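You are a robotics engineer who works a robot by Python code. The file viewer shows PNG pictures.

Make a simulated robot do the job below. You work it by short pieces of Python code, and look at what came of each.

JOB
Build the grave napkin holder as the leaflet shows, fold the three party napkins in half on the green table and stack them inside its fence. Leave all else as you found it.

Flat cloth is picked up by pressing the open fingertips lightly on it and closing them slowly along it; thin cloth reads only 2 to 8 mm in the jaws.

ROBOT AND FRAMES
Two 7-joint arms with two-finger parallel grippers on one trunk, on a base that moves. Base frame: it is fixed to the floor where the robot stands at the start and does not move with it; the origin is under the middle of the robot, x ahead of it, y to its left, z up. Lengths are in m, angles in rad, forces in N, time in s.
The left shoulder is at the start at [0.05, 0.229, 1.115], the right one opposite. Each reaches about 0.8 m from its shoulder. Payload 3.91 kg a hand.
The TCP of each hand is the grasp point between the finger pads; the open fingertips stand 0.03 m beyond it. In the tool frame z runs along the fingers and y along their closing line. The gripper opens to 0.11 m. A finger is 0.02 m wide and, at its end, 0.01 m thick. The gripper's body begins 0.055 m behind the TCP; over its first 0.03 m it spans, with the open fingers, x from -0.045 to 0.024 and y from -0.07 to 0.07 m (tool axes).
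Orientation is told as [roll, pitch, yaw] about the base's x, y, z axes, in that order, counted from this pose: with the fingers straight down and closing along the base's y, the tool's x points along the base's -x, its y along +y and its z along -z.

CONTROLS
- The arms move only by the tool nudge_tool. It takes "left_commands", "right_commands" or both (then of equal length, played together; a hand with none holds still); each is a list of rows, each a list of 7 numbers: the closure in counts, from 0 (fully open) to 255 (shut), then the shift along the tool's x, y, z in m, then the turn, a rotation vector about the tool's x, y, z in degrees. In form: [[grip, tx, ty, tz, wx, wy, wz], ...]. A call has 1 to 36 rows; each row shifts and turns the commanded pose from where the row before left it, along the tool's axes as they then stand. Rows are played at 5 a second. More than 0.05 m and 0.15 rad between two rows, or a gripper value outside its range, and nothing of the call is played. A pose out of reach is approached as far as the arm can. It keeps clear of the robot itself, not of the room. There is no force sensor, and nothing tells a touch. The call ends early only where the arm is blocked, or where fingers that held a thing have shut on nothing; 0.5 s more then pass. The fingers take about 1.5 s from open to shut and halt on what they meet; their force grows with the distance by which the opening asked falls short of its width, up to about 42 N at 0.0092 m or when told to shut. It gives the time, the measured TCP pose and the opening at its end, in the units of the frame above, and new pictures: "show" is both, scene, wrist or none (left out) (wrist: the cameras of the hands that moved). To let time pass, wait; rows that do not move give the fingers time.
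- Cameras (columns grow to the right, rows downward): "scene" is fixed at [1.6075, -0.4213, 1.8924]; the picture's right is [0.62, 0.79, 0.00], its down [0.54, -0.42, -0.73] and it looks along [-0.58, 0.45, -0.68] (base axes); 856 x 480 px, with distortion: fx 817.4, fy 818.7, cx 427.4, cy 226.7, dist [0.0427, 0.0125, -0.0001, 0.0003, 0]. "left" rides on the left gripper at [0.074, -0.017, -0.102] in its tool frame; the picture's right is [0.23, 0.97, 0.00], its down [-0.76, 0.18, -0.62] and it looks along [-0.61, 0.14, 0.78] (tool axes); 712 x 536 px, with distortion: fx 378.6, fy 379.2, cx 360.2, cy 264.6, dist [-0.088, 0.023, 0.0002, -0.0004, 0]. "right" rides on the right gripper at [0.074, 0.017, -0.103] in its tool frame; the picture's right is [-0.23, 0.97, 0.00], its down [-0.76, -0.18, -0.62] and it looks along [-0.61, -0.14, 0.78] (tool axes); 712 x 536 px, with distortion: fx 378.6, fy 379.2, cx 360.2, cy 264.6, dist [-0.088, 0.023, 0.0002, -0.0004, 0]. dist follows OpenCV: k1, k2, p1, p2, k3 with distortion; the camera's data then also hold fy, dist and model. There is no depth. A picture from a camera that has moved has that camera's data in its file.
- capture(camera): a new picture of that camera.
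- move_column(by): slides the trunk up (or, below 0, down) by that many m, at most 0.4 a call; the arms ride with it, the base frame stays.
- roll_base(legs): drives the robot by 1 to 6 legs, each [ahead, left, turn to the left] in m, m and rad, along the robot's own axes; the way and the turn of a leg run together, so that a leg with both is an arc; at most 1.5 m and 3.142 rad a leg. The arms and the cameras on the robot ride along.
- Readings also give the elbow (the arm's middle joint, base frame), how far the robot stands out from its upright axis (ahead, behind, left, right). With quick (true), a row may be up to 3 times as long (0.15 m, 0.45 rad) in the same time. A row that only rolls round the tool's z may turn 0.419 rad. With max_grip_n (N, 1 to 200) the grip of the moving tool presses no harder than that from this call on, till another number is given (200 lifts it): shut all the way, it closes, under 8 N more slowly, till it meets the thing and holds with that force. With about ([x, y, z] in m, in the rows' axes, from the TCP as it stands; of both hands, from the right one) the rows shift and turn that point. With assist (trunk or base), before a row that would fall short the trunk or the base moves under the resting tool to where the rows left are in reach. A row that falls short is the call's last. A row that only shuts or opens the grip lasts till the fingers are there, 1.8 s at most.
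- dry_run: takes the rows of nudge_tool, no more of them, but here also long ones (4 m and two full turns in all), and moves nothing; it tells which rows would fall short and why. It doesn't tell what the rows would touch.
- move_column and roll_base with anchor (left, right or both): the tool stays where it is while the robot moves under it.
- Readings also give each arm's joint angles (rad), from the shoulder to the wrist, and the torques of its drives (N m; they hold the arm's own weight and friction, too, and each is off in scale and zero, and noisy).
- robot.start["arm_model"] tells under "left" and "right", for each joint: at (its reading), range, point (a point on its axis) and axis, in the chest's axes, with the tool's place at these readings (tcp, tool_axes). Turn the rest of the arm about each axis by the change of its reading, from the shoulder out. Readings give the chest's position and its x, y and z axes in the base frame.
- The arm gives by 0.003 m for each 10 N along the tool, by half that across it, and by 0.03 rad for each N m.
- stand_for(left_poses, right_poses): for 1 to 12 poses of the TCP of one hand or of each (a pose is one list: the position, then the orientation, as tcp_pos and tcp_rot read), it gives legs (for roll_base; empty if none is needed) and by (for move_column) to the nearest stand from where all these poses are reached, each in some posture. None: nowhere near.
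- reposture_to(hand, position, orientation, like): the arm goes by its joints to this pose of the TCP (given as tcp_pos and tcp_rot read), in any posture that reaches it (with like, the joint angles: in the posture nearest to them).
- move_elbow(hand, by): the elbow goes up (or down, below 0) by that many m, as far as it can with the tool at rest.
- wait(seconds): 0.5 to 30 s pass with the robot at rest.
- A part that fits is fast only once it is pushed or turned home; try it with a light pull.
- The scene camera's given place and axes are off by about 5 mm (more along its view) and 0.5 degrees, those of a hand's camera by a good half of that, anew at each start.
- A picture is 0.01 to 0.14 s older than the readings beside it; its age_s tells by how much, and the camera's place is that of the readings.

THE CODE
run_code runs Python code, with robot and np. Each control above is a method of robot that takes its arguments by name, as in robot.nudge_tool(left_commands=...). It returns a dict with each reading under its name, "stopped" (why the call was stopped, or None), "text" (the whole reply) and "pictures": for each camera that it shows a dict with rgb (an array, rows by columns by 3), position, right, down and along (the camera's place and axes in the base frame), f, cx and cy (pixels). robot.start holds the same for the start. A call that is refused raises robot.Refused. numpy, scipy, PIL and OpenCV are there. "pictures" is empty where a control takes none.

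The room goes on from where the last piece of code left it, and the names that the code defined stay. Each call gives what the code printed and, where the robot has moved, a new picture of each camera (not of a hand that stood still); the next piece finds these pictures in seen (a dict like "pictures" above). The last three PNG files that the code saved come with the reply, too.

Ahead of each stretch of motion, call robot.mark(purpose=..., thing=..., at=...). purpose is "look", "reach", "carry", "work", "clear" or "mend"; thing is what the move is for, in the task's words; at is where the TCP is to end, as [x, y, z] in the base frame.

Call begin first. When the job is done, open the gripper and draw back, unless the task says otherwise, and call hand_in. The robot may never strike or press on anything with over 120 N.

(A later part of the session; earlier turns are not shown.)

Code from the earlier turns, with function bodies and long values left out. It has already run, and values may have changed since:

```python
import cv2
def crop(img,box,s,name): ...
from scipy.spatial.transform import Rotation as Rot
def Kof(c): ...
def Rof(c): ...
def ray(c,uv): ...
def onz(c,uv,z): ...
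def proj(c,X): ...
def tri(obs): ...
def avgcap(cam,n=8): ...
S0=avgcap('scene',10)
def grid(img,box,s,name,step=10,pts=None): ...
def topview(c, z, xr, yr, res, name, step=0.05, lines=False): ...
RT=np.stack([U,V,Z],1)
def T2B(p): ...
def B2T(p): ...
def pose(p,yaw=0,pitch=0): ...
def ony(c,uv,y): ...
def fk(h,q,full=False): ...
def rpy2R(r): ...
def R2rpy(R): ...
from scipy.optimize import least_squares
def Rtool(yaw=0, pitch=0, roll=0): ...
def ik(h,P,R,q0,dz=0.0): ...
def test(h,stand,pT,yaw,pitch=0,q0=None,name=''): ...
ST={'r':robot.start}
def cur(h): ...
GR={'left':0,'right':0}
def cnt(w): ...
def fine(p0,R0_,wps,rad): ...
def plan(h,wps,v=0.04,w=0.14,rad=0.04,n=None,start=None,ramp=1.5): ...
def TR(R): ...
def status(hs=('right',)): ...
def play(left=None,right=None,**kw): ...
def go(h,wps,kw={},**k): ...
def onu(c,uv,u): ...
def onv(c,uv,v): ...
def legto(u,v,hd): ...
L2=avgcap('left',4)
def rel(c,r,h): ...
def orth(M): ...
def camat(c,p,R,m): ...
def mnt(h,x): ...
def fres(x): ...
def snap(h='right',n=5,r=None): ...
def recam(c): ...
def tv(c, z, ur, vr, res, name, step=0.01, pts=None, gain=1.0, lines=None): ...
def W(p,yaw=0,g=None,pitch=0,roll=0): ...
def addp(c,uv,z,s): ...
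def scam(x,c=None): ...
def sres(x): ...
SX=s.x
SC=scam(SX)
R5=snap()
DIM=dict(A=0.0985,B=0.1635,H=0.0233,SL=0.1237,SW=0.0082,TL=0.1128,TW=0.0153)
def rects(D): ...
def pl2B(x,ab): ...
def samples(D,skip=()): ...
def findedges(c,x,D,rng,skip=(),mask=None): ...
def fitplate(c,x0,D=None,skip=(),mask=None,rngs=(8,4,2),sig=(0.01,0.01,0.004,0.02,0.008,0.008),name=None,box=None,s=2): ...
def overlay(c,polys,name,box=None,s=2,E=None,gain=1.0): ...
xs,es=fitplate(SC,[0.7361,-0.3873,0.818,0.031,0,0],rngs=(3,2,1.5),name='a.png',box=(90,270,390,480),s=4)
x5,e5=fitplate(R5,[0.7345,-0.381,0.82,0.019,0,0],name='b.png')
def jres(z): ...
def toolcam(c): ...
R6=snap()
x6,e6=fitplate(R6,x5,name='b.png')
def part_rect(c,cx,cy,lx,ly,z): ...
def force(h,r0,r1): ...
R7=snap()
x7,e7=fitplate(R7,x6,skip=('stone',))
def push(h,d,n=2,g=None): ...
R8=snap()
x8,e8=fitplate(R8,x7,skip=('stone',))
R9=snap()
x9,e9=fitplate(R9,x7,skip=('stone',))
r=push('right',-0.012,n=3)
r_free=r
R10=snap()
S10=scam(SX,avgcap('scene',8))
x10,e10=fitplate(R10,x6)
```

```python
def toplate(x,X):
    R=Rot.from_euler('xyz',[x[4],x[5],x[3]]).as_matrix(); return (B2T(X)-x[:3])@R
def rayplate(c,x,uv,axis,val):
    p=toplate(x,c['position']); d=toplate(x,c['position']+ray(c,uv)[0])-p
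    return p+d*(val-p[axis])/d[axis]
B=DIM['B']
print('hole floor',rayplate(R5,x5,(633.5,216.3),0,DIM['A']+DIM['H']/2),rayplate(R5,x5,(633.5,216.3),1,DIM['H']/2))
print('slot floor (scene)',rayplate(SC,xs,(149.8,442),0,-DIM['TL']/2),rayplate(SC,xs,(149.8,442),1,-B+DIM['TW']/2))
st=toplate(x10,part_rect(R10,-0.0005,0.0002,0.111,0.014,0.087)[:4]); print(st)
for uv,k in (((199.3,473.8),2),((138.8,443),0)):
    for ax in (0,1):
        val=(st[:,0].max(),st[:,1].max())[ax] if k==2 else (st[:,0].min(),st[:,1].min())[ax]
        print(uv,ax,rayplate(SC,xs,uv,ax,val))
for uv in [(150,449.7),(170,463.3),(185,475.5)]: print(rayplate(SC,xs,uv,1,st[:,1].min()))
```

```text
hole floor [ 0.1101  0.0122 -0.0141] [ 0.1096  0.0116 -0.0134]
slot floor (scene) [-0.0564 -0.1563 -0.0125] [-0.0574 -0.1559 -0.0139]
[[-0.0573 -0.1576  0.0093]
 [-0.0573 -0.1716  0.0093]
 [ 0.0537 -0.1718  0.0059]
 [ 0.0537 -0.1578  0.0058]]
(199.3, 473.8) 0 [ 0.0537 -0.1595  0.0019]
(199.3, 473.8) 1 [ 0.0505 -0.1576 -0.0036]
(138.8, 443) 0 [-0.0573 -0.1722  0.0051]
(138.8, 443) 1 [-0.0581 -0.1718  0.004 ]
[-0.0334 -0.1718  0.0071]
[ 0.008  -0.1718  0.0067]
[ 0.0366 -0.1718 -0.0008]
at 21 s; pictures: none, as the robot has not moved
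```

```python
robot.mark(purpose='work',thing='headstone',at=list(T2B([0.735,-0.5433,0.896])))
go('right',[W((0.7351,-0.5432,0.910),0.018,pitch=-0.004),W((0.7351,-0.5432,0.900),0.018,pitch=-0.008)],v=0.005,rad=0.002)
def rep(tag,h='right'):
    r=ST['r']; print(tag,B2T(r[h+'_tcp_pos']),TR(cur(h)[1]),'F',np.round(force(h,r_free,r),1),r[h+'_width'],r['time'],r['stopped'])
zc=0.900; rep(zc)
for d in (0.003,0.003,0.014):
    push('right',d,n=2 if d>0.005 else 1); zc-=d; rep('%.4f'%zc)
Ra=snap()
for d in (-0.0165,-0.0015):
    push('right',d,n=3 if d<-0.005 else 1); zc-=d; rep('%.4f'%zc)
    c=snap(); x,_=fitplate(c,x7,skip=('stone',)); print('   fm in tool',c['tR'].T@(pl2B(x,[(DIM['A'],0)])[0]-c['tp']))
```

```text
0.9 [ 0.7354 -0.5421  0.8999] [ 0.    -0.002  0.015] F [-1.2  1.5  4. ] 0.0139 22.6 None
0.8970 [ 0.7352 -0.5424  0.8967] [ 0.003 -0.005  0.016] F [0.  0.5 2.7] 0.0139 23.1 None
0.8940 [ 0.7347 -0.5425  0.8964] [ 0.004 -0.01   0.017] F [ 4.   0.2 -5.4] 0.0139 23.8 None
0.8800 [ 0.7348 -0.5425  0.8963] [ 0.003 -0.014  0.016] F [  7.5   1.2 -38.8] 0.0139 24.5 None
0.8965 [ 0.7353 -0.5424  0.8967] [ 0.004 -0.007  0.016] F [ 4.9  0.1 -4.9] 0.0139 25.5 None
plate [ 0.7299 -0.3821  0.8214  0.0151 -0.0037 -0.0255] n 85 mad 0.23 {np.str_('fm'): 28, np.str_('sfr'): 47, np.str_('sfl'): 10}
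   fm in tool [-0.0951  0.16    0.0741]
0.8980 [ 0.7352 -0.5425  0.8967] [ 0.003 -0.005  0.017] F [2.  1.  2.4] 0.0139 25.8 None
plate [ 0.7295 -0.3823  0.8211  0.0172 -0.0042 -0.025 ] n 85 mad 0.22 {np.str_('fm'): 28, np.str_('sfr'): 47, np.str_('sfl'): 10}
   fm in tool [-0.0951  0.1601  0.0741]
at 26 s; pictures: scene, right
```

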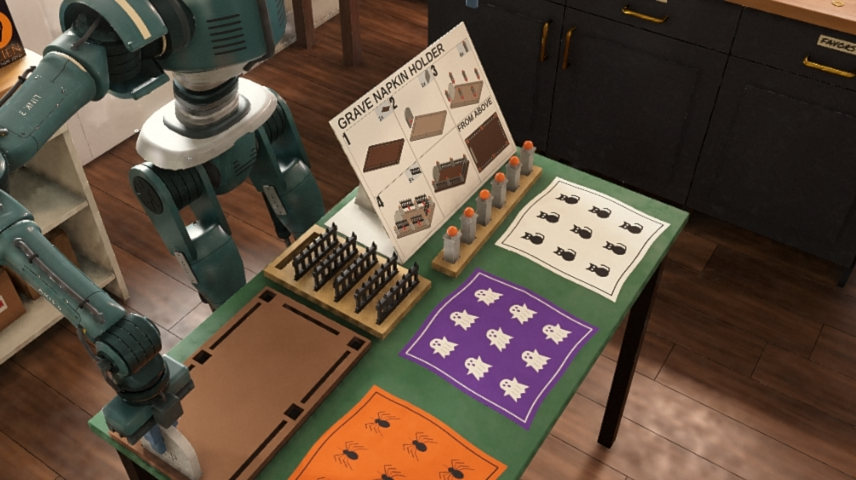

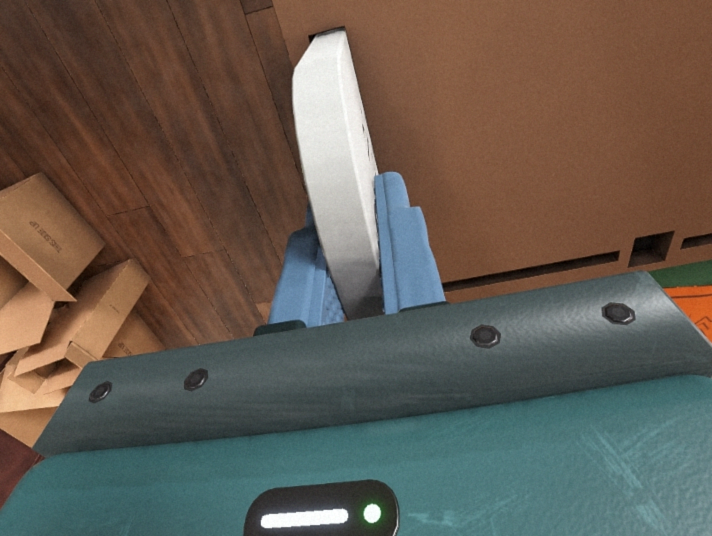

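```python
for d in (-0.0013,):
    push('right',d,n=1); zc-=d; rep('%.4f'%zc)
    c=snap(); x,_=fitplate(c,x7,skip=('stone',)); print('   fm in tool',c['tR'].T@(pl2B(x,[(DIM['A'],0)])[0]-c['tp']))
grid(c['rgb'],(290,0,420,190),6,'a.png',10)
```

```text
0.8993 [ 0.7353 -0.5425  0.8988] [ 0.003 -0.005  0.017] F [0.4 1.5 2.9] 0.0139 26.4 None
plate [ 0.73   -0.3821  0.8208  0.0184 -0.004  -0.0237] n 85 mad 0.28 {np.str_('fm'): 28, np.str_('sfr'): 47, np.str_('sfl'): 10}
   fm in tool [-0.0955  0.1604  0.0767]
at 26 s; pictures: scene, a.png
```

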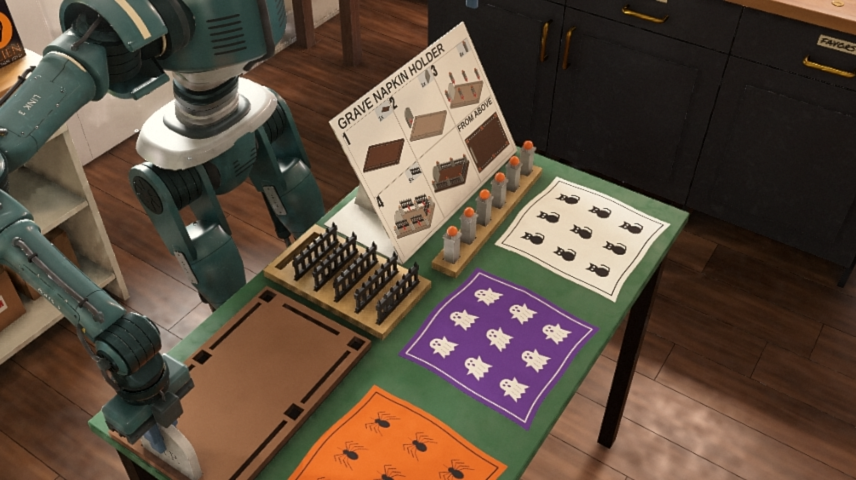

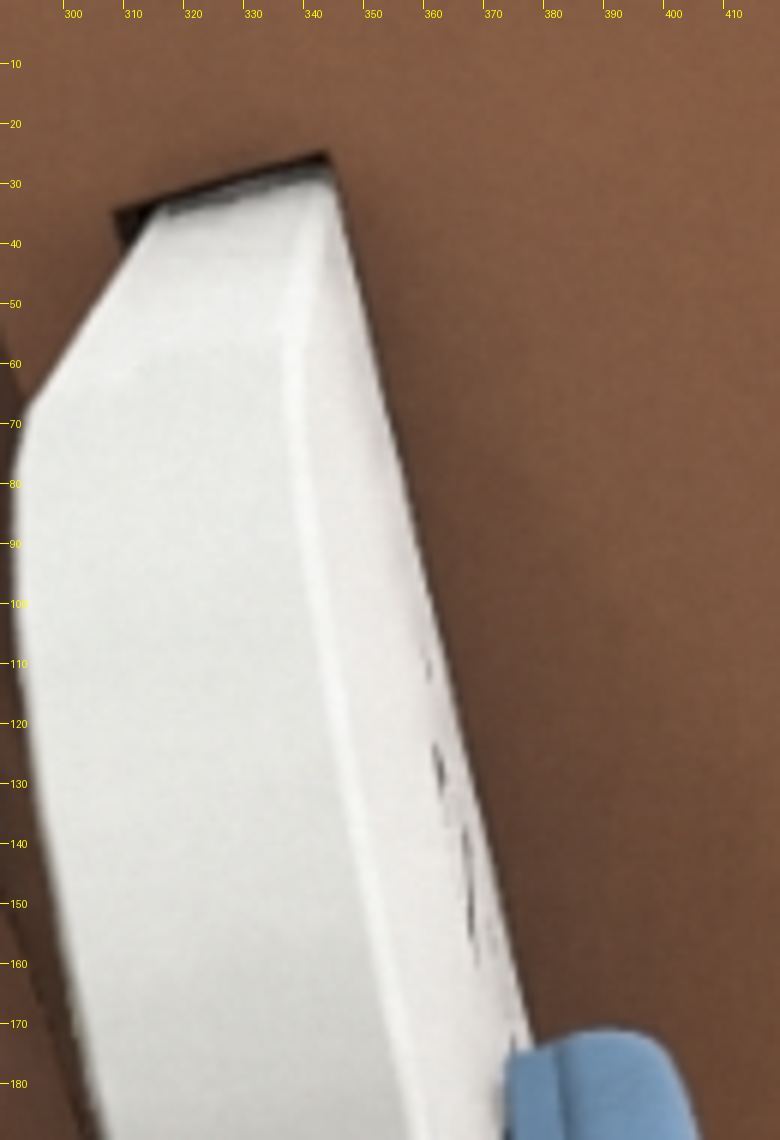

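```python
push('right',0.005,n=2); rep('seat')
robot.mark(purpose='clear',thing='headstone',at=list(T2B([0.735,-0.543,0.975])))
play(right=[[cnt(0.044),0,0,-0.002,0,0,0],[cnt(0.044),0,0,0,0,0,0]]); status()
def blobs(c,box=None,minA=20):
    im=c['rgb'].astype(float); r,g,b=im[...,0],im[...,1],im[...,2]
    m=((r>1.75*g)&(r>3*b)&(r>70)).astype(np.uint8)
    n,lab,stt,cen=cv2.connectedComponentsWithStats(m)
    return [(tuple(np.round(cen[i],1)),int(stt[i,4]),tuple(stt[i,2:4])) for i in range(1,n) if stt[i,4]>=minA and (box is None or (box[0]<cen[i][0]<box[2] and box[1]<cen[i][1]<box[3]))]
bs=blobs(SC,(440,135,545,245)); bl=blobs(L2,(20,110,330,200)); print(bs);print(bl)
grid(S0['rgb'],(425,195,505,285),12,'a.png',10)
```

```text
seat [ 0.7351 -0.5423  0.8967] [ 0.004 -0.008  0.016] F [ 2.   0.8 -5.5] 0.0139 27.0 None
right T [ 0.7357 -0.542   0.8963] rpy [ 0.004 -0.01   0.016] w 0.0439 elb [ 0.459 -0.526  1.208] q [1.314, 1.346, -1.74, 1.36, 1.607, -1.138, -0.007] tq [10.81, 2.45, 8.86, -1.41, 0.35, -0.29, -0.21]
t 27.7 chest [0.3251 0.0012 1.234 ] hd -0.002 stopped None
[((np.float64(527.5), np.float64(145.1)), 48, (np.int32(11), np.int32(7))), ((np.float64(513.7), np.float64(160.9)), 49, (np.int32(9), np.int32(8))), ((np.float64(499.7), np.float64(177.5)), 46, (np.int32(8), np.int32(8))), ((np.float64(484.2), np.float64(194.6)), 57, (np.int32(9), np.int32(8))), ((np.float64(468.5), np.float64(212.6)), 51, (np.int32(8), np.int32(8))), ((np.float64(451.9), np.float64(231.4)), 58, (np.int32(9), np.int32(9)))]
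[((np.float64(43.3), np.float64(135.3)), 221, (np.int32(18), np.int32(16))), ((np.float64(95.6), np.float64(143.7)), 212, (np.int32(18), np.int32(16))), ((np.float64(147.8), np.float64(152.2)), 212, (np.int32(17), np.int32(16))), ((np.float64(251.8), np.float64(168.8)), 183, (np.int32(16), np.int32(15))), ((np.float64(302.9), np.float64(177.6)), 175, (np.int32(15), np.int32(15)))]
at 28 s; pictures: scene, right, a.png
```

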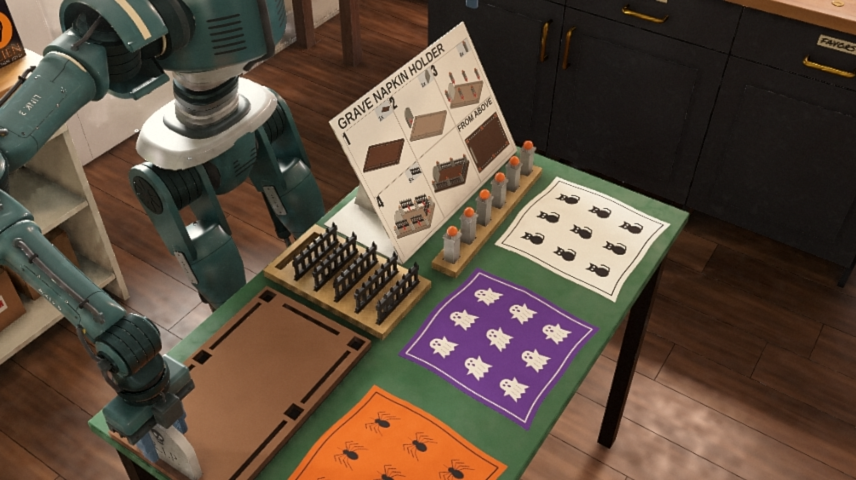

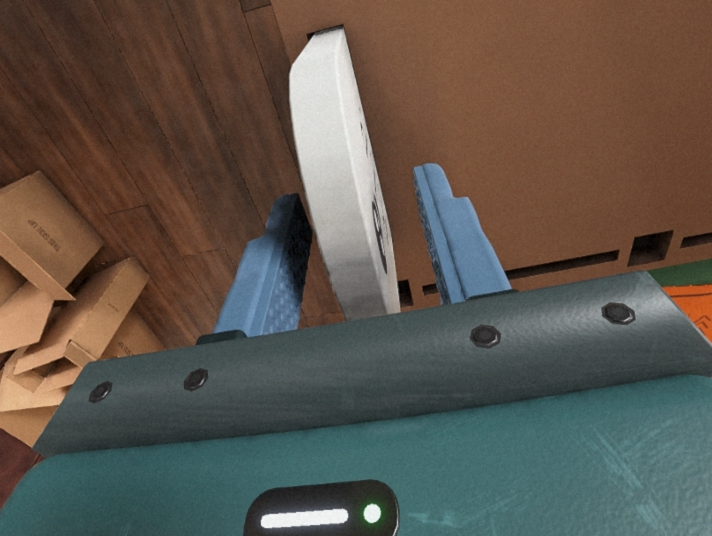

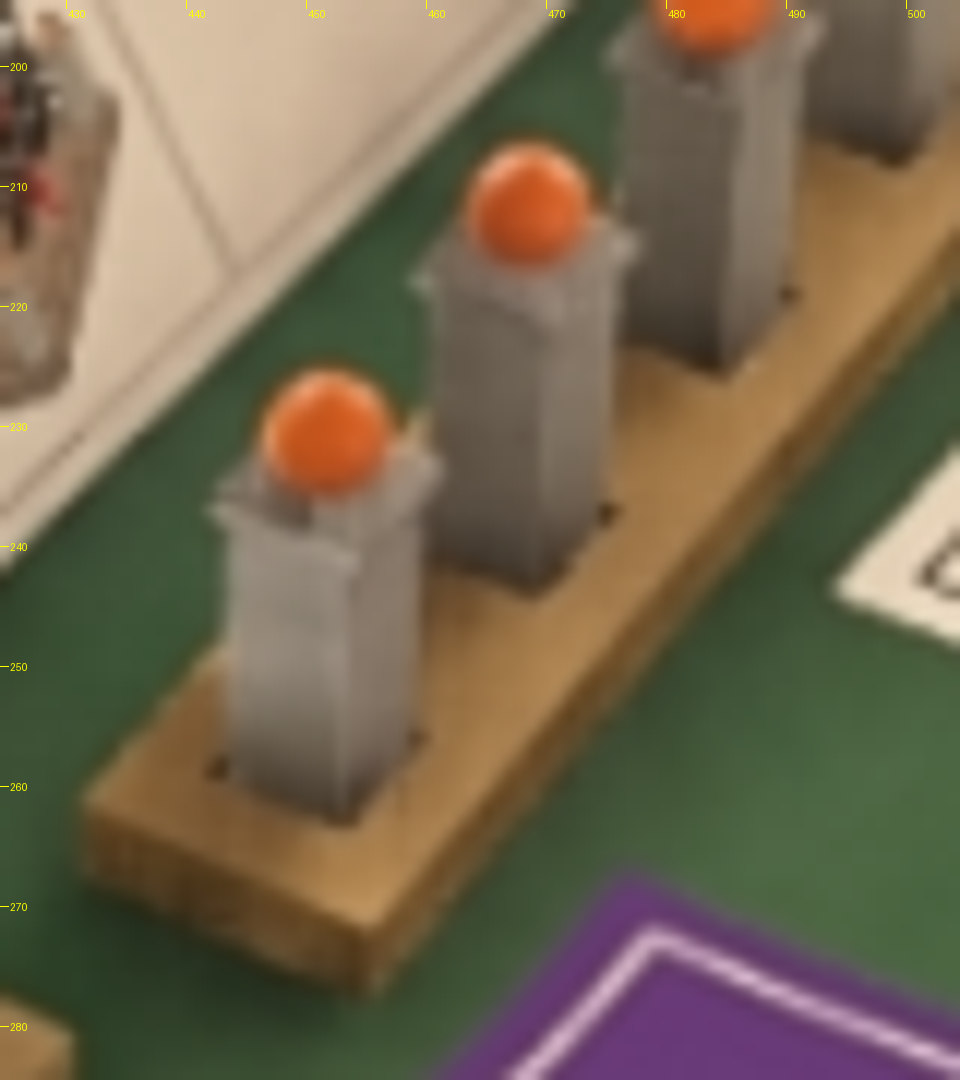

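```python
sb=[(451.8,230.6),(468.5,211.7),(484.2,193.9),(499.6,176.8),(513.9,160.3),(527.8,144.6)]
lb={0:(43.3,135),1:(95.6,143.3),2:(147.8,151.8),4:(251.8,168.4),5:(302.9,177.2)}
for i,uv in lb.items(): X,e=tri([(SC,sb[i]),(L2,uv)]); print(i,B2T(X),e)
h=B2T(onz(SC,[(441.5,258.7),(460.3,256),(452.8,263.7)],0.818)); print(h,(h[0]+h[1])/2)
c0=(h[0]+h[1])/2
print('ball',onu(SC,sb[0],c0[0]),onv(SC,sb[0],c0[1]))
print('cap',[onz(SC,uv,z)@RT for z in (0.87,0.875) for uv in [(441.8,236.5),(461.7,233),(453.5,241)]])
print(B2T(onz(SC,sb,0.888)))
```

```text
0 [0.841  0.0398 0.884 ] [0.0062, 0.0062]
1 [0.8386 0.0998 0.8848] [0.0064, 0.0064]
2 [0.8363 0.1594 0.8853] [0.0063, 0.0063]
4 [0.8314 0.2788 0.8867] [0.0073, 0.0073]
5 [0.8292 0.3381 0.8876] [0.0078, 0.0078]
[[0.8353 0.028  0.818 ]
 [0.8602 0.0543 0.818 ]
 [0.8599 0.0292 0.818 ]] [0.8478 0.0412 0.818 ]
ball [0.8478 0.0405 0.8869] [0.8474 0.0412 0.8862]
cap [array([0.8319, 0.0322, 0.87  ]), array([0.8567, 0.0611, 0.87  ]), array([0.856 , 0.0346, 0.87  ]), array([0.8348, 0.0277, 0.875 ]), array([0.8594, 0.0565, 0.875 ]), array([0.8588, 0.0301, 0.875 ])]
[[0.8484 0.0395 0.888 ]
 [0.8454 0.1006 0.888 ]
 [0.8425 0.1611 0.888 ]
 [0.84   0.2224 0.888 ]
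 [0.8366 0.2838 0.888 ]
 [0.8336 0.3453 0.888 ]]
at 28 s; pictures: none, as the robot has not moved
```

```python
RY=0.048
robot.mark(purpose='reach',thing='post 1',at=list(T2B([0.8478,0.041,0.875])))
wps=[W((0.7357,-0.542,0.98),0.016),W((0.846,0.0,0.975),RY),W((0.846,0.041,0.94),RY)]
rows=plan('right',wps,rad=0.03,ramp=2.5); print(len(rows),robot.dry_run(right_commands=rows)['text'])
play(right=rows); status()
P1=snap()
grid(P1['rgb'],(250,40,650,300),3.5,'a.png',10)
tv(P1,0.818,(0.76,0.92),(-0.02,0.22),0.0002,'b.png',gain=1.3);
```

```text
20 every row is in reach
right T [0.846  0.0409 0.9389] rpy [0.004 0.002 0.049] w 0.0439 elb [ 0.68  -0.205  1.179] q [1.396, -0.012, -1.655, 1.014, 1.468, -1.408, 0.99] tq [18.7, -1.29, 7.89, -0.43, 0.21, -0.1, -0.18]
t 32.2 chest [0.3251 0.001  1.2344] hd -0.002 stopped None
at 32 s; pictures: scene, right, a.png, b.png
```

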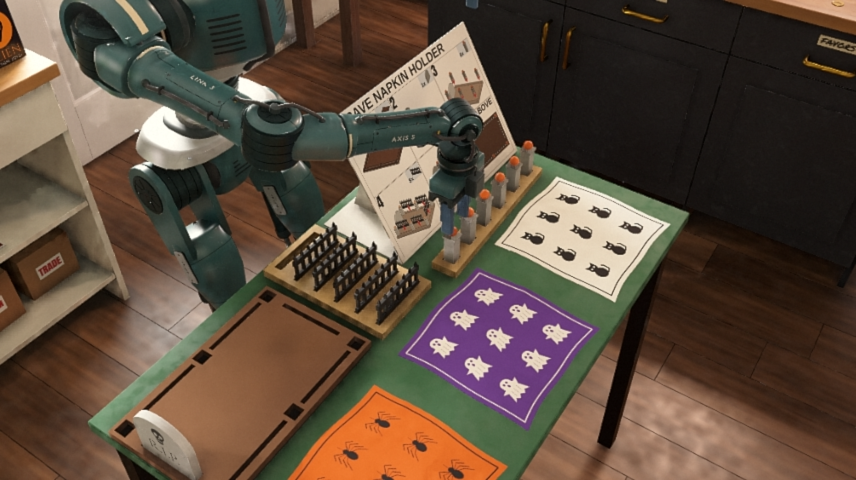

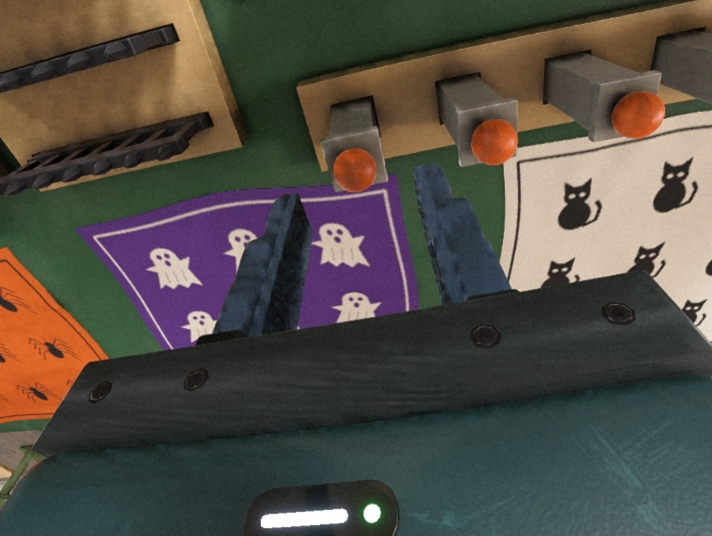

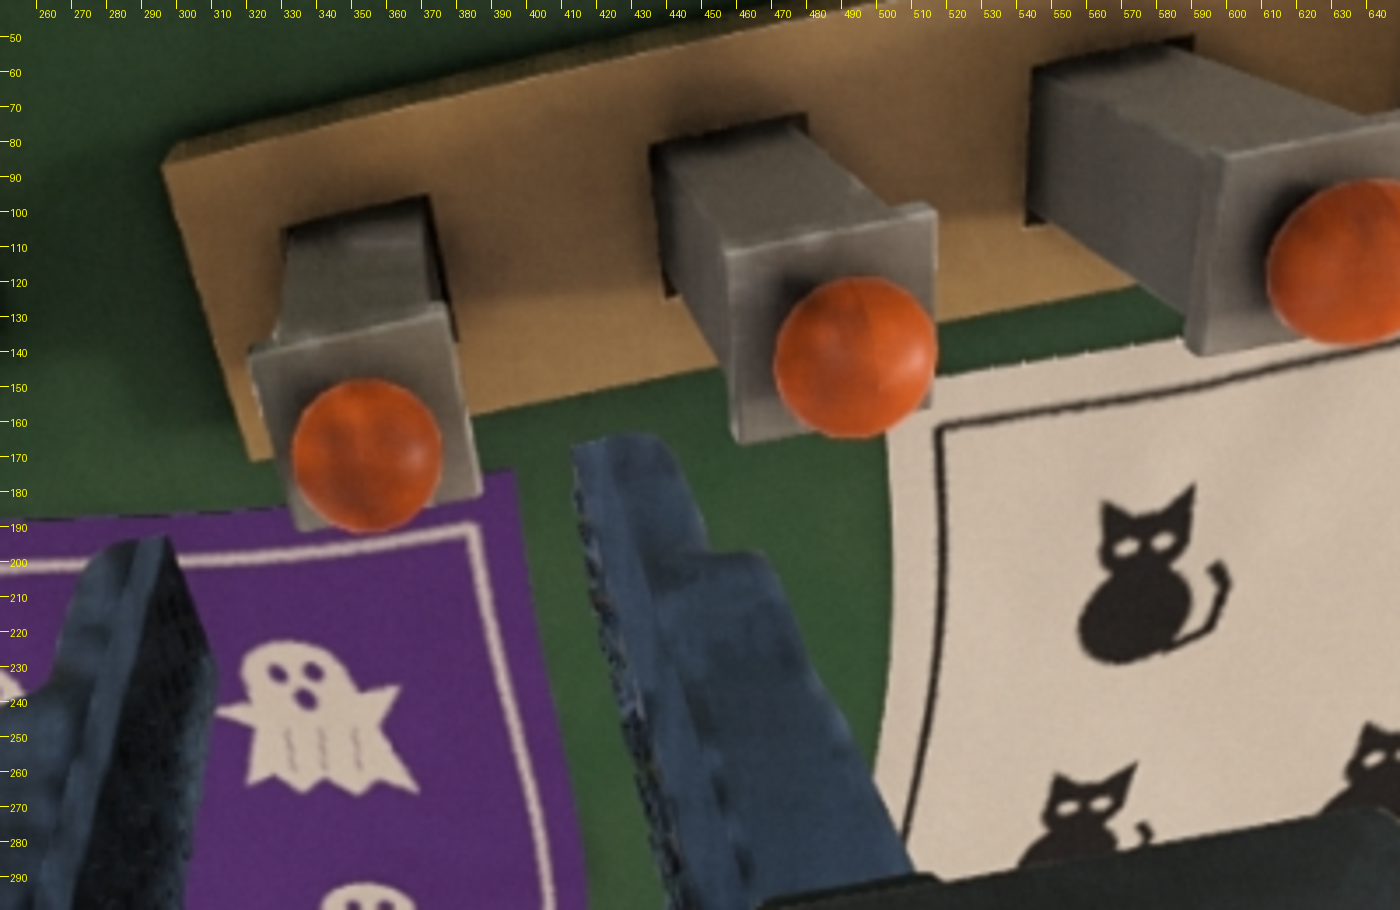

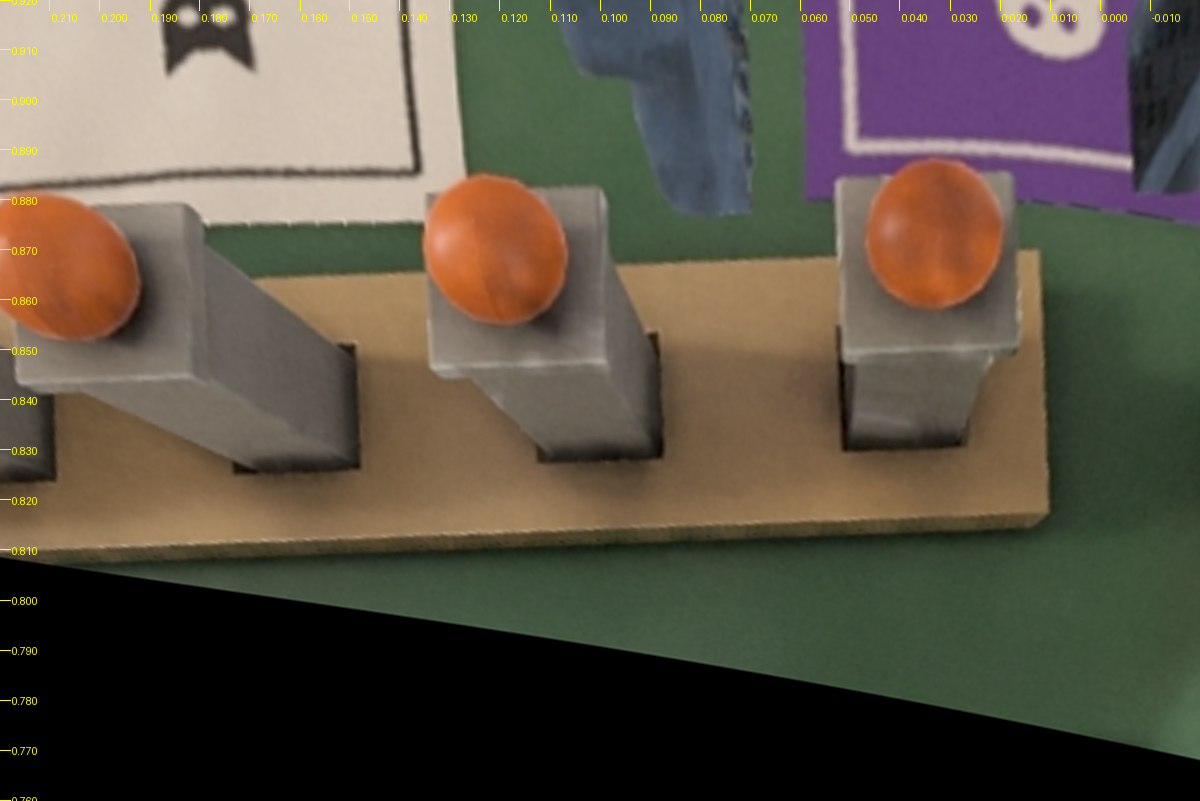

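```python
RY=0.036
go('right',[W((0.8418,0.0395,0.915),RY),W((0.8418,0.0395,0.877),RY)],v=0.02,rad=0.01); status()
P2=snap()
play(right=[[255,0,0,0,0,0,0]]); status()
P3=snap()
grid(P2['rgb'],(270,110,450,330),5,'a.png',10)
grid(P3['rgb'],(270,110,450,330),5,'b.png',10)
```

```text
right T [0.8416 0.0388 0.8772] rpy [-0.003 -0.003  0.041] w 0.0439 elb [ 0.671 -0.195  1.149] q [1.302, -0.044, -1.719, 0.934, 1.426, -1.306, 0.974] tq [18.05, -2.83, 7.53, -0.34, 0.3, -0.15, -0.19]
t 33.6 chest [0.3251 0.001  1.2344] hd -0.002 stopped None
right T [0.8416 0.0388 0.8773] rpy [-0.003 -0.003  0.036] w 0.0248 elb [ 0.671 -0.195  1.149] q [1.3, -0.044, -1.719, 0.934, 1.424, -1.306, 0.981] tq [18.54, -2.98, 7.79, -0.44, 0.44, -0.14, -0.22]
t 34.4 chest [0.3251 0.0009 1.2344] hd -0.002 stopped None
at 34 s; pictures: scene, right, a.png, b.png
```

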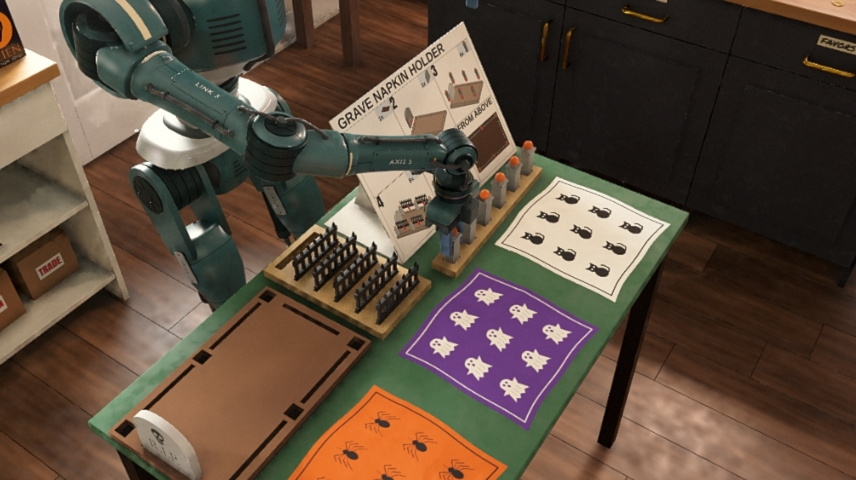

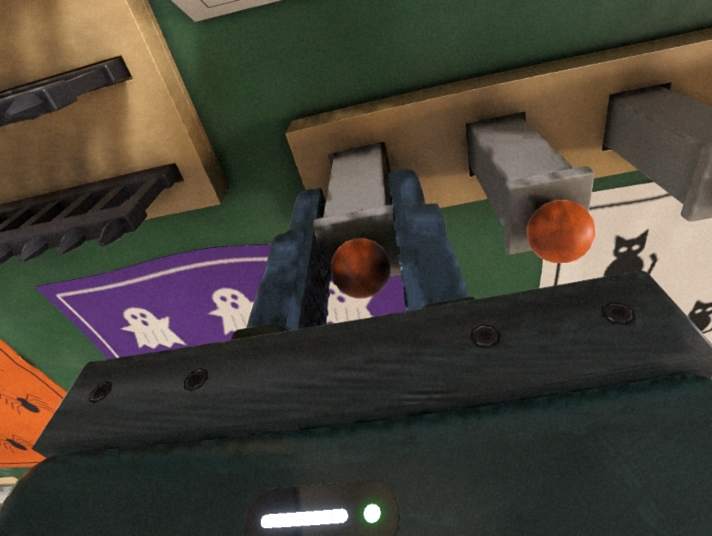

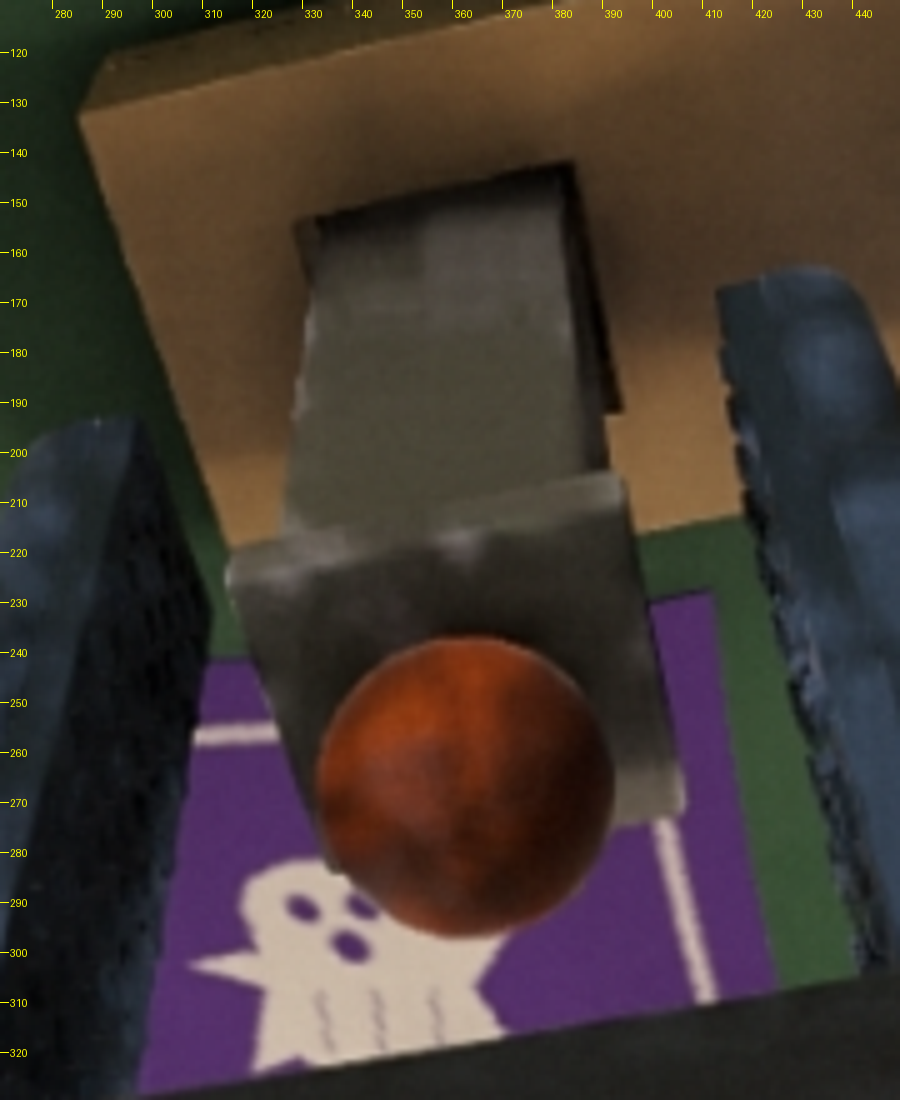

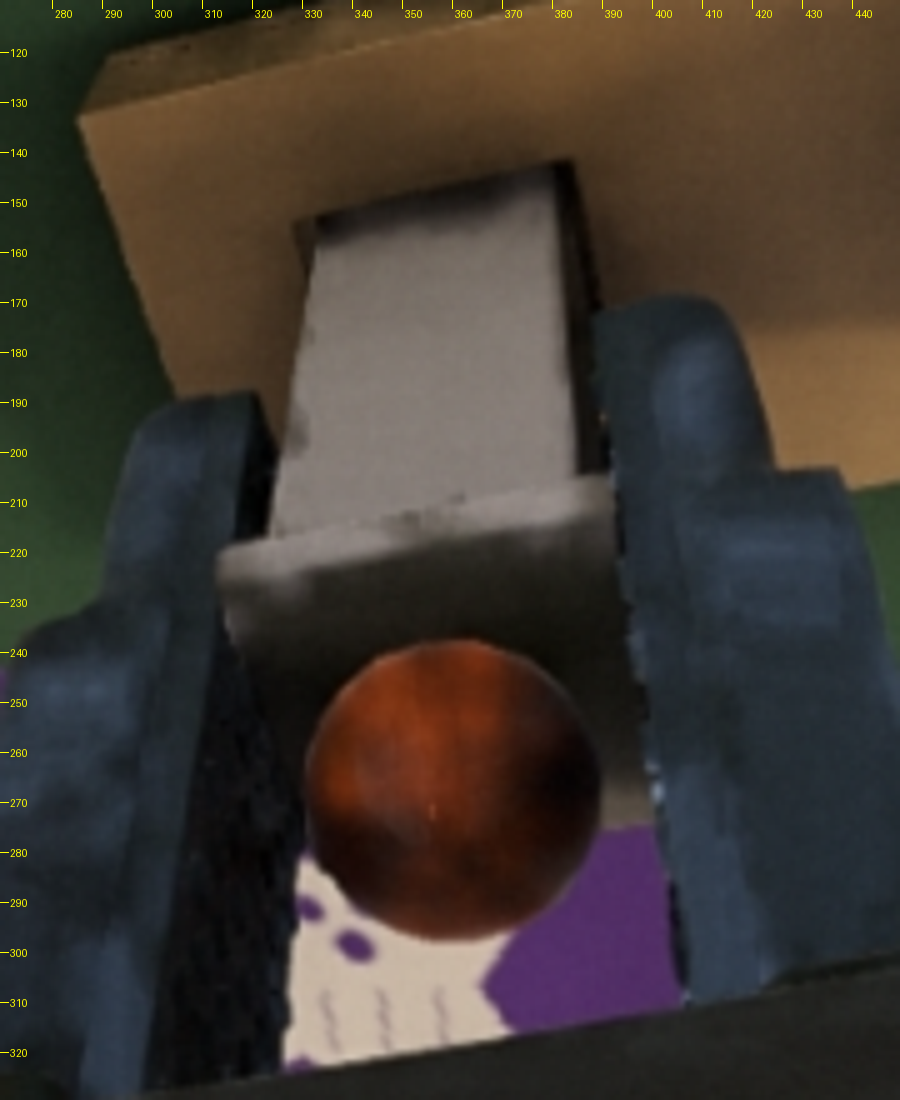

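```python
XP=x6.copy()
def holeT(k,x=None):
    a,b,_,_=rects(DIM)[k]; return B2T(pl2B(XP if x is None else x,[(a,b)])[0])
def carry(tgt,yaw,zt=0.96,via=None,check=True):
    p,R=cur('right'); p=B2T(p); y0=TR(R)[2]
    wps=[W((p[0],p[1],zt),y0)]+([W((v[0],v[1],zt),(y0+yaw)/2) for v in via] if via else [])+[W((tgt[0],tgt[1],zt),yaw),W(tgt,yaw)]
    rows=plan('right',wps,rad=0.03,ramp=2.5)
    if check:
        t=robot.dry_run(right_commands=rows[:36])['text']; print(len(rows),t)
        assert 'every row' in t
    play(right=rows); status()
hT=holeT('fr'); print(hT)
robot.mark(purpose='carry',thing='post 1',at=list(T2B([hT[0],hT[1],0.877])))
carry((hT[0],hT[1],0.902),0.018)
C1=snap()
xa,_=fitplate(C1,XP,skip=('stone',),name='b.png')
grid(C1['rgb'],(270,70,450,330),4.5,'a.png',10)
```

```text
[ 0.834  -0.5413  0.821 ]
20 every row is in reach
right T [ 0.8342 -0.542   0.9034] rpy [-0.002  0.001  0.022] w 0.0248 elb [ 0.555 -0.475  1.182] q [1.29, 0.986, -1.607, 0.833, 1.639, -1.267, -0.183] tq [16.48, 2.74, 7.07, -1.34, 0.26, -0.29, -0.15]
t 39.0 chest [0.3252 0.0009 1.2349] hd -0.002 stopped None
plate [ 0.7313 -0.3783  0.8132  0.0129 -0.0202 -0.0584] n 92 mad 0.34 {np.str_('fr'): 17, np.str_('fm'): 19, np.str_('sfr'): 56}
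at 39 s; pictures: scene, right, b.png, a.png
```

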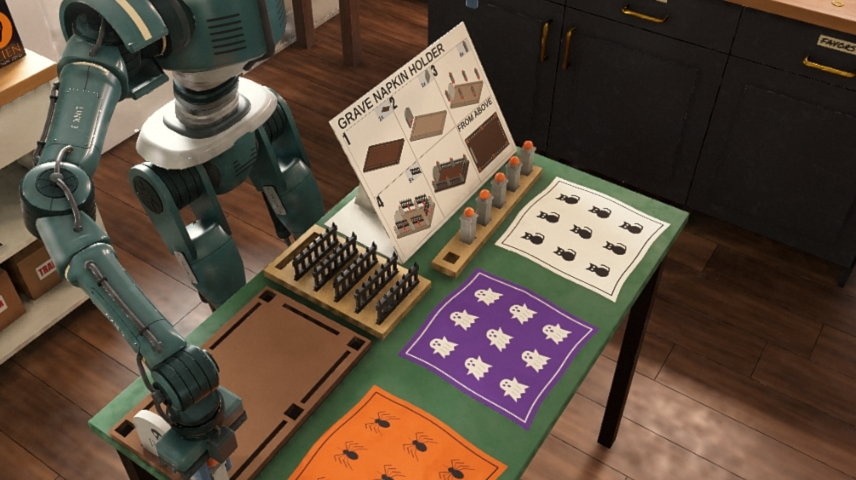

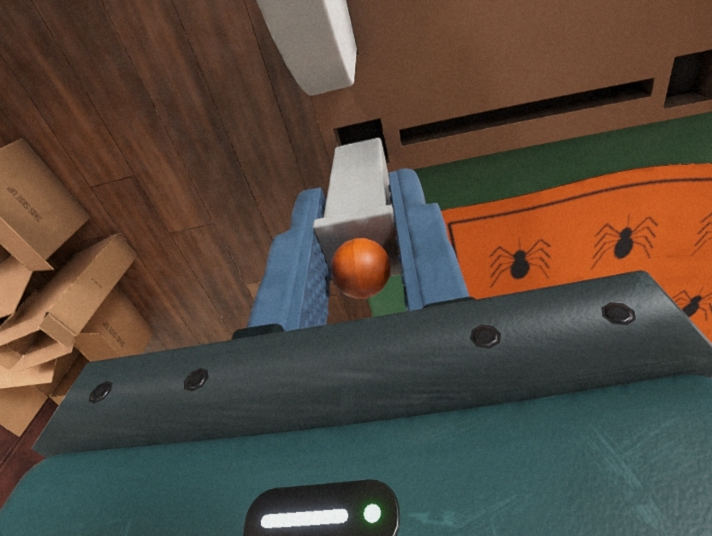

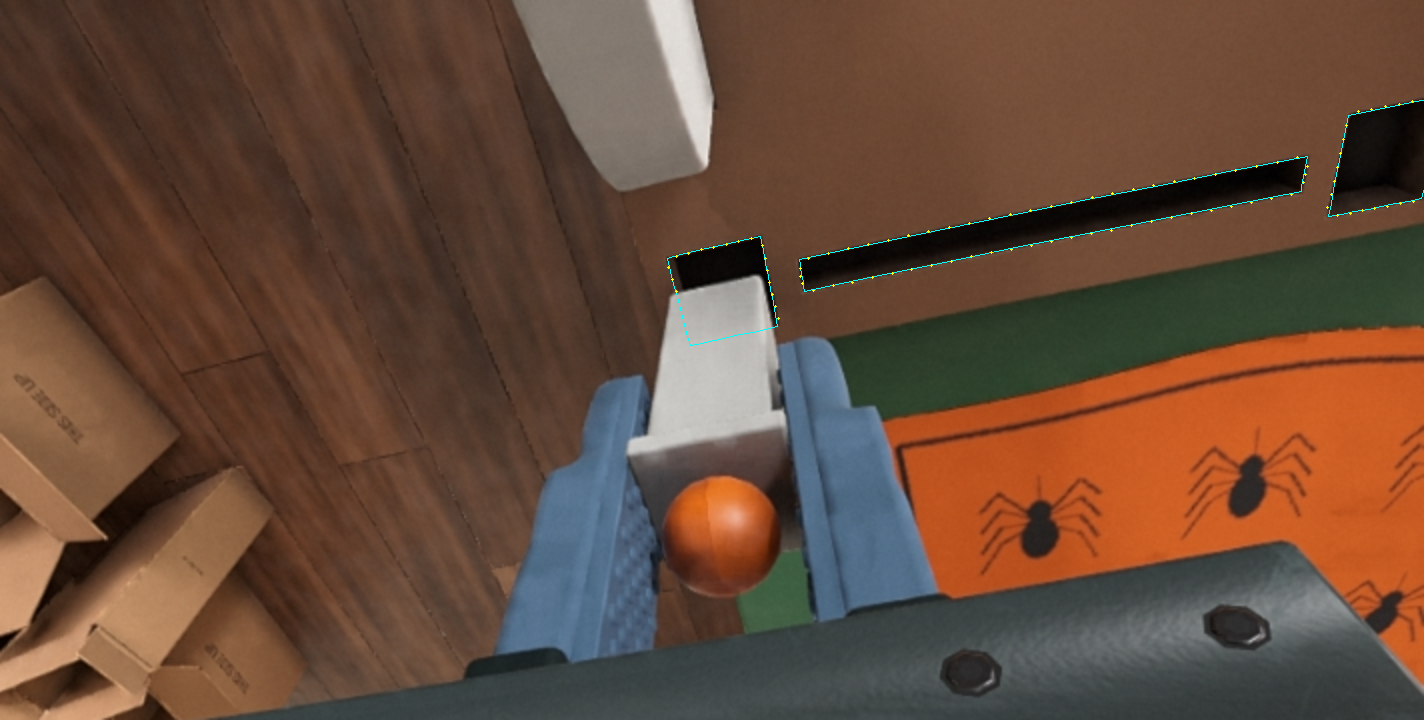

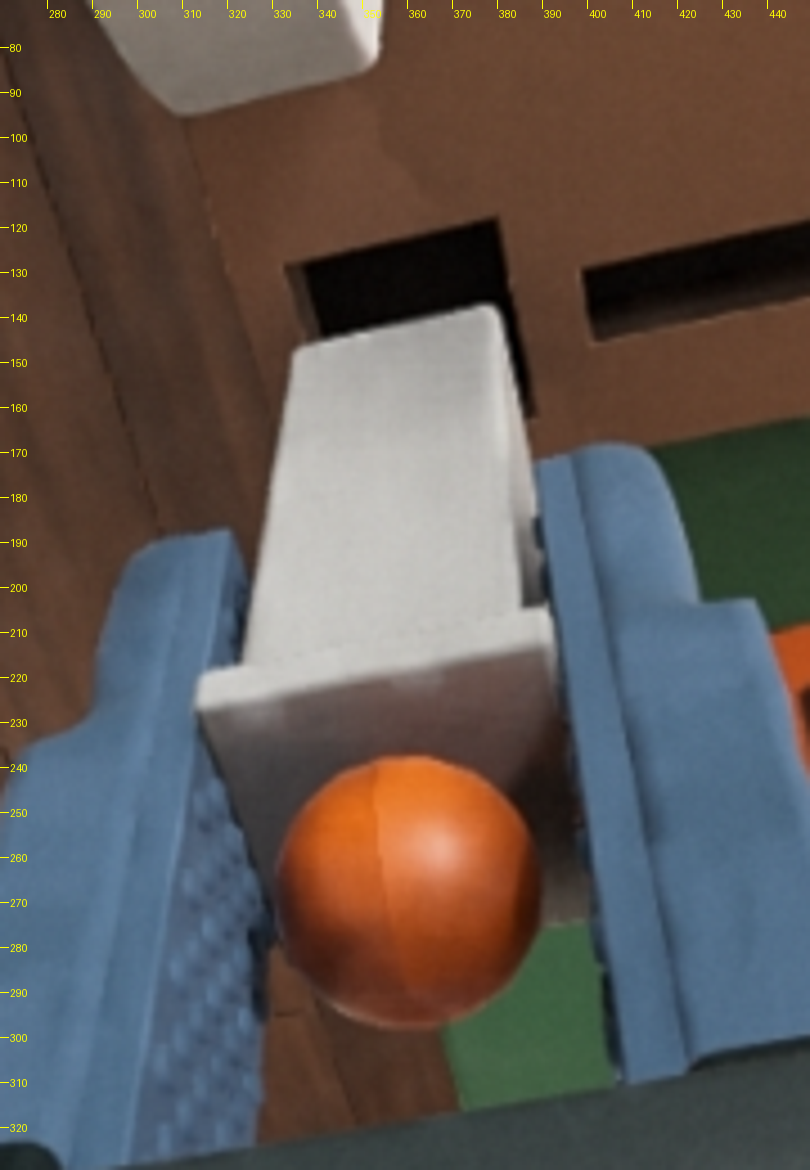

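```python
def corner(c,uv,win=3):
    g=cv2.cvtColor(c['rgb'],cv2.COLOR_RGB2GRAY).astype(np.float32)
    return cv2.cornerSubPix(g,np.float32([[uv]]),(win,win),(-1,-1),(3,50,0.001))[0,0].astype(float)
for a,b in [((295.7,86.6),(285,133)),((372.3,95),(384.3,141.3)),((329.7,104.8),(328,153.5)),((435,81),(466,124)),((480,71.7),(525,112)),((544.5,58.5),(609,95)),((590.5,49.5),(670,83)),((542.7,104),(603,150))]:
    a2,b2=corner(P1,a),corner(P2,b); X,e=tri([(P1,a2),(P2,b2)]); print(np.round(a2,1),np.round(b2,1),B2T(X),e)
def fitplate(c,x0,D=None,skip=(),mask=None,rngs=(8,4,2),sig=(0.01,0.01,0.004,0.02,0.004,0.004),name=None,box=None,s=2,verbose=True):
    D=D or DIM; x=np.r_[np.array(x0,float)[:6],0]; x0=x.copy(); x0[4:6]=TILT0; pts,_,ids=samples(D,skip); sg=np.r_[sig,0.5]
    for rng in rngs:
        I,E,N=findedges(c,x[:6],D,rng,skip,mask)
        f=lambda x:((proj(c,pl2B(x,pts[I]))-E)*N).sum(1)+x[6]
        x=least_squares(lambda x:np.r_[2*np.sign(f(x))*0.4*np.sqrt(2*(np.sqrt(1+(f(x)/0.4)**2)-1)),2.5*(x-x0)/sg],x,x_scale=sg).x
    r=f(x)
    if verbose: print('plate',x,'n',len(I),'mad %.2f'%np.median(abs(r)),{str(k):int((ids[I]==k).sum()) for k in dict.fromkeys(ids[I])})
    if name: overlay(c,[np.vstack([np.linspace(p,q,8) for p,q in zip(C,np.roll(C,-1,0))]) for C in [pl2B(x,[(a-la/2,b-lb/2),(a+la/2,b-lb/2),(a+la/2,b+lb/2),(a-la/2,b+lb/2)]) for a,b,la,lb in rects(D).values()]],name,box,s,E)
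    return x[:6],(I,E,N)
TILT0=np.array([0.0,-0.008])
for c in (R5,R6,R10,C1):
    x,_=fitplate(c,XP,skip=('stone',) if c is C1 else ()); print('  fr',holeT('fr',x),'stone',holeT('stone',x))
tc=toolcam(C1)
for z in (0.066,0.069,0.072): print(z,[onz(tc,uv,z)[:2] for uv in [(334.3,146.8),(380.3,136.3)]])
for z in (0.054,0.056,0.058): print(z,[onz(tc,uv,z)[:2] for uv in [(328,153.5),(384.3,141.3),(394.3,191.7)]])
print('cap',[[onz(tc,uv,z)[:2] for uv in [(312.5,226),(393,211.5)]] for z in (-0.003,-0.001)])
```

```text
[295.5  87.1] [284.9 132.9] [0.8164 0.0118 0.8245] [0.0002, 0.0002]
[371.8  94.8] [383.9 141.5] [0.828  0.0518 0.8249] [0.0001, 0.0001]
[329.7 105. ] [327.7 154.3] [0.8289 0.0276 0.8253] [0.0002, 0.0002]
[435.2  80.7] [465.3 123.9] [0.8272 0.0867 0.823 ] [0.0002, 0.0002]
[479.9  71.5] [524.8 112. ] [0.8262 0.1111 0.8234] [0.0001, 0.0001]
[544.2  58.6] [608.8  95.5] [0.8254 0.1462 0.8219] [0.0001, 0.0001]
[590.6  49.2] [670.   84.5] [0.8241 0.1702 0.8234] [0.0003, 0.0003]
[542.6 104.1] [601.6 151.4] [0.8495 0.1469 0.8232] [0.0001, 0.0001]
plate [ 0.7326 -0.3795  0.8191  0.0176 -0.0024 -0.0082  0.263 ] n 120 mad 0.19 {'fm': 28, 'sfr': 50, 'sfl': 16, 'stone': 26}
  fr [ 0.834  -0.5413  0.8203] stone [ 0.7355 -0.543   0.8195]
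plate [ 0.7328 -0.3796  0.8195  0.0167 -0.003  -0.0083  0.2696] n 112 mad 0.13 {'fm': 28, 'sfr': 47, 'sfl': 14, 'stone': 23}
  fr [ 0.834  -0.5414  0.8208] stone [ 0.7355 -0.5431  0.82  ]
plate [ 0.7333 -0.3796  0.8189  0.0203  0.0001 -0.0082  0.2624] n 106 mad 0.21 {'fm': 28, 'sfr': 49, 'sfl': 13, 'stone': 16}
  fr [ 0.835  -0.5411  0.8197] stone [ 0.7366 -0.5431  0.8189]
plate [ 0.731  -0.3789  0.8185  0.0188 -0.0003 -0.0082  0.5021] n 92 mad 0.13 {'fr': 17, 'fm': 19, 'sfr': 56}
  fr [ 0.8326 -0.5405  0.8194] stone [ 0.7341 -0.5424  0.8186]
0.066 [array([ 0.0108, -0.0093]), array([0.0108, 0.0124])]
0.069 [array([ 0.0097, -0.0098]), array([0.0097, 0.0123])]
0.072 [array([ 0.0086, -0.0102]), array([0.0086, 0.0122])]
0.054 [array([ 0.0129, -0.0109]), array([0.0127, 0.0139]), array([-0.0119,  0.0138])]
0.056 [array([ 0.0122, -0.0113]), array([0.0119, 0.0139]), array([-0.013 ,  0.0138])]
0.058 [array([ 0.0114, -0.0116]), array([0.0111, 0.0138]), array([-0.0141,  0.0138])]
cap [[array([ 0.0127, -0.0121]), array([0.0121, 0.0134])], [array([ 0.0115, -0.0127]), array([0.0109, 0.0133])]]
at 39 s; pictures: none, as the robot has not moved
```

```python
def target(x,k,foot,h,yaw):
    R=Rtool(yaw); return B2T(T2B(holeT(k,x)+[0,0,h])-R@np.array(foot))
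def offset(c,x,k,foot):
    return B2T(c['tp']+c['tR']@np.array(foot))-holeT(k,x)
xa,_=fitplate(C1,XP,skip=('stone',))
foot=(-0.0002,0.0015,0.066)
tg=target(xa,'fr',foot,0.003,0.018); print(tg,offset(C1,xa,'fr',foot))
go('right',[W(tg,0.018)],v=0.008); status()
C2=snap(); xa,_=fitplate(C2,xa,skip=('stone',)); print(offset(C2,xa,'fr',foot))
grid(C2['rgb'],(310,110,420,220),9,'a.png',10)
```

```text
plate [ 0.731  -0.3789  0.8185  0.0188 -0.0003 -0.0082  0.5021] n 92 mad 0.13 {'fr': 17, 'fm': 19, 'sfr': 56}
[ 0.8324 -0.542   0.8884] [ 0.0017 -0.0001  0.018 ]
right T [ 0.832  -0.5424  0.8904] rpy [-0.002  0.003  0.011] w 0.0248 elb [ 0.556 -0.473  1.176] q [1.26, 0.972, -1.602, 0.808, 1.642, -1.244, -0.185] tq [13.58, 0.93, 6.93, -1.56, 0.4, 0.33, -0.18]
t 39.9 chest [0.3246 0.0013 1.2349] hd -0.002 stopped None
plate [ 0.7313 -0.3788  0.8187  0.0176 -0.0001 -0.0081  0.4244] n 82 mad 0.20 {'fr': 13, 'fm': 13, 'sfr': 56}
[-0.0007 -0.0004  0.0049]
at 40 s; pictures: scene, right, a.png
```

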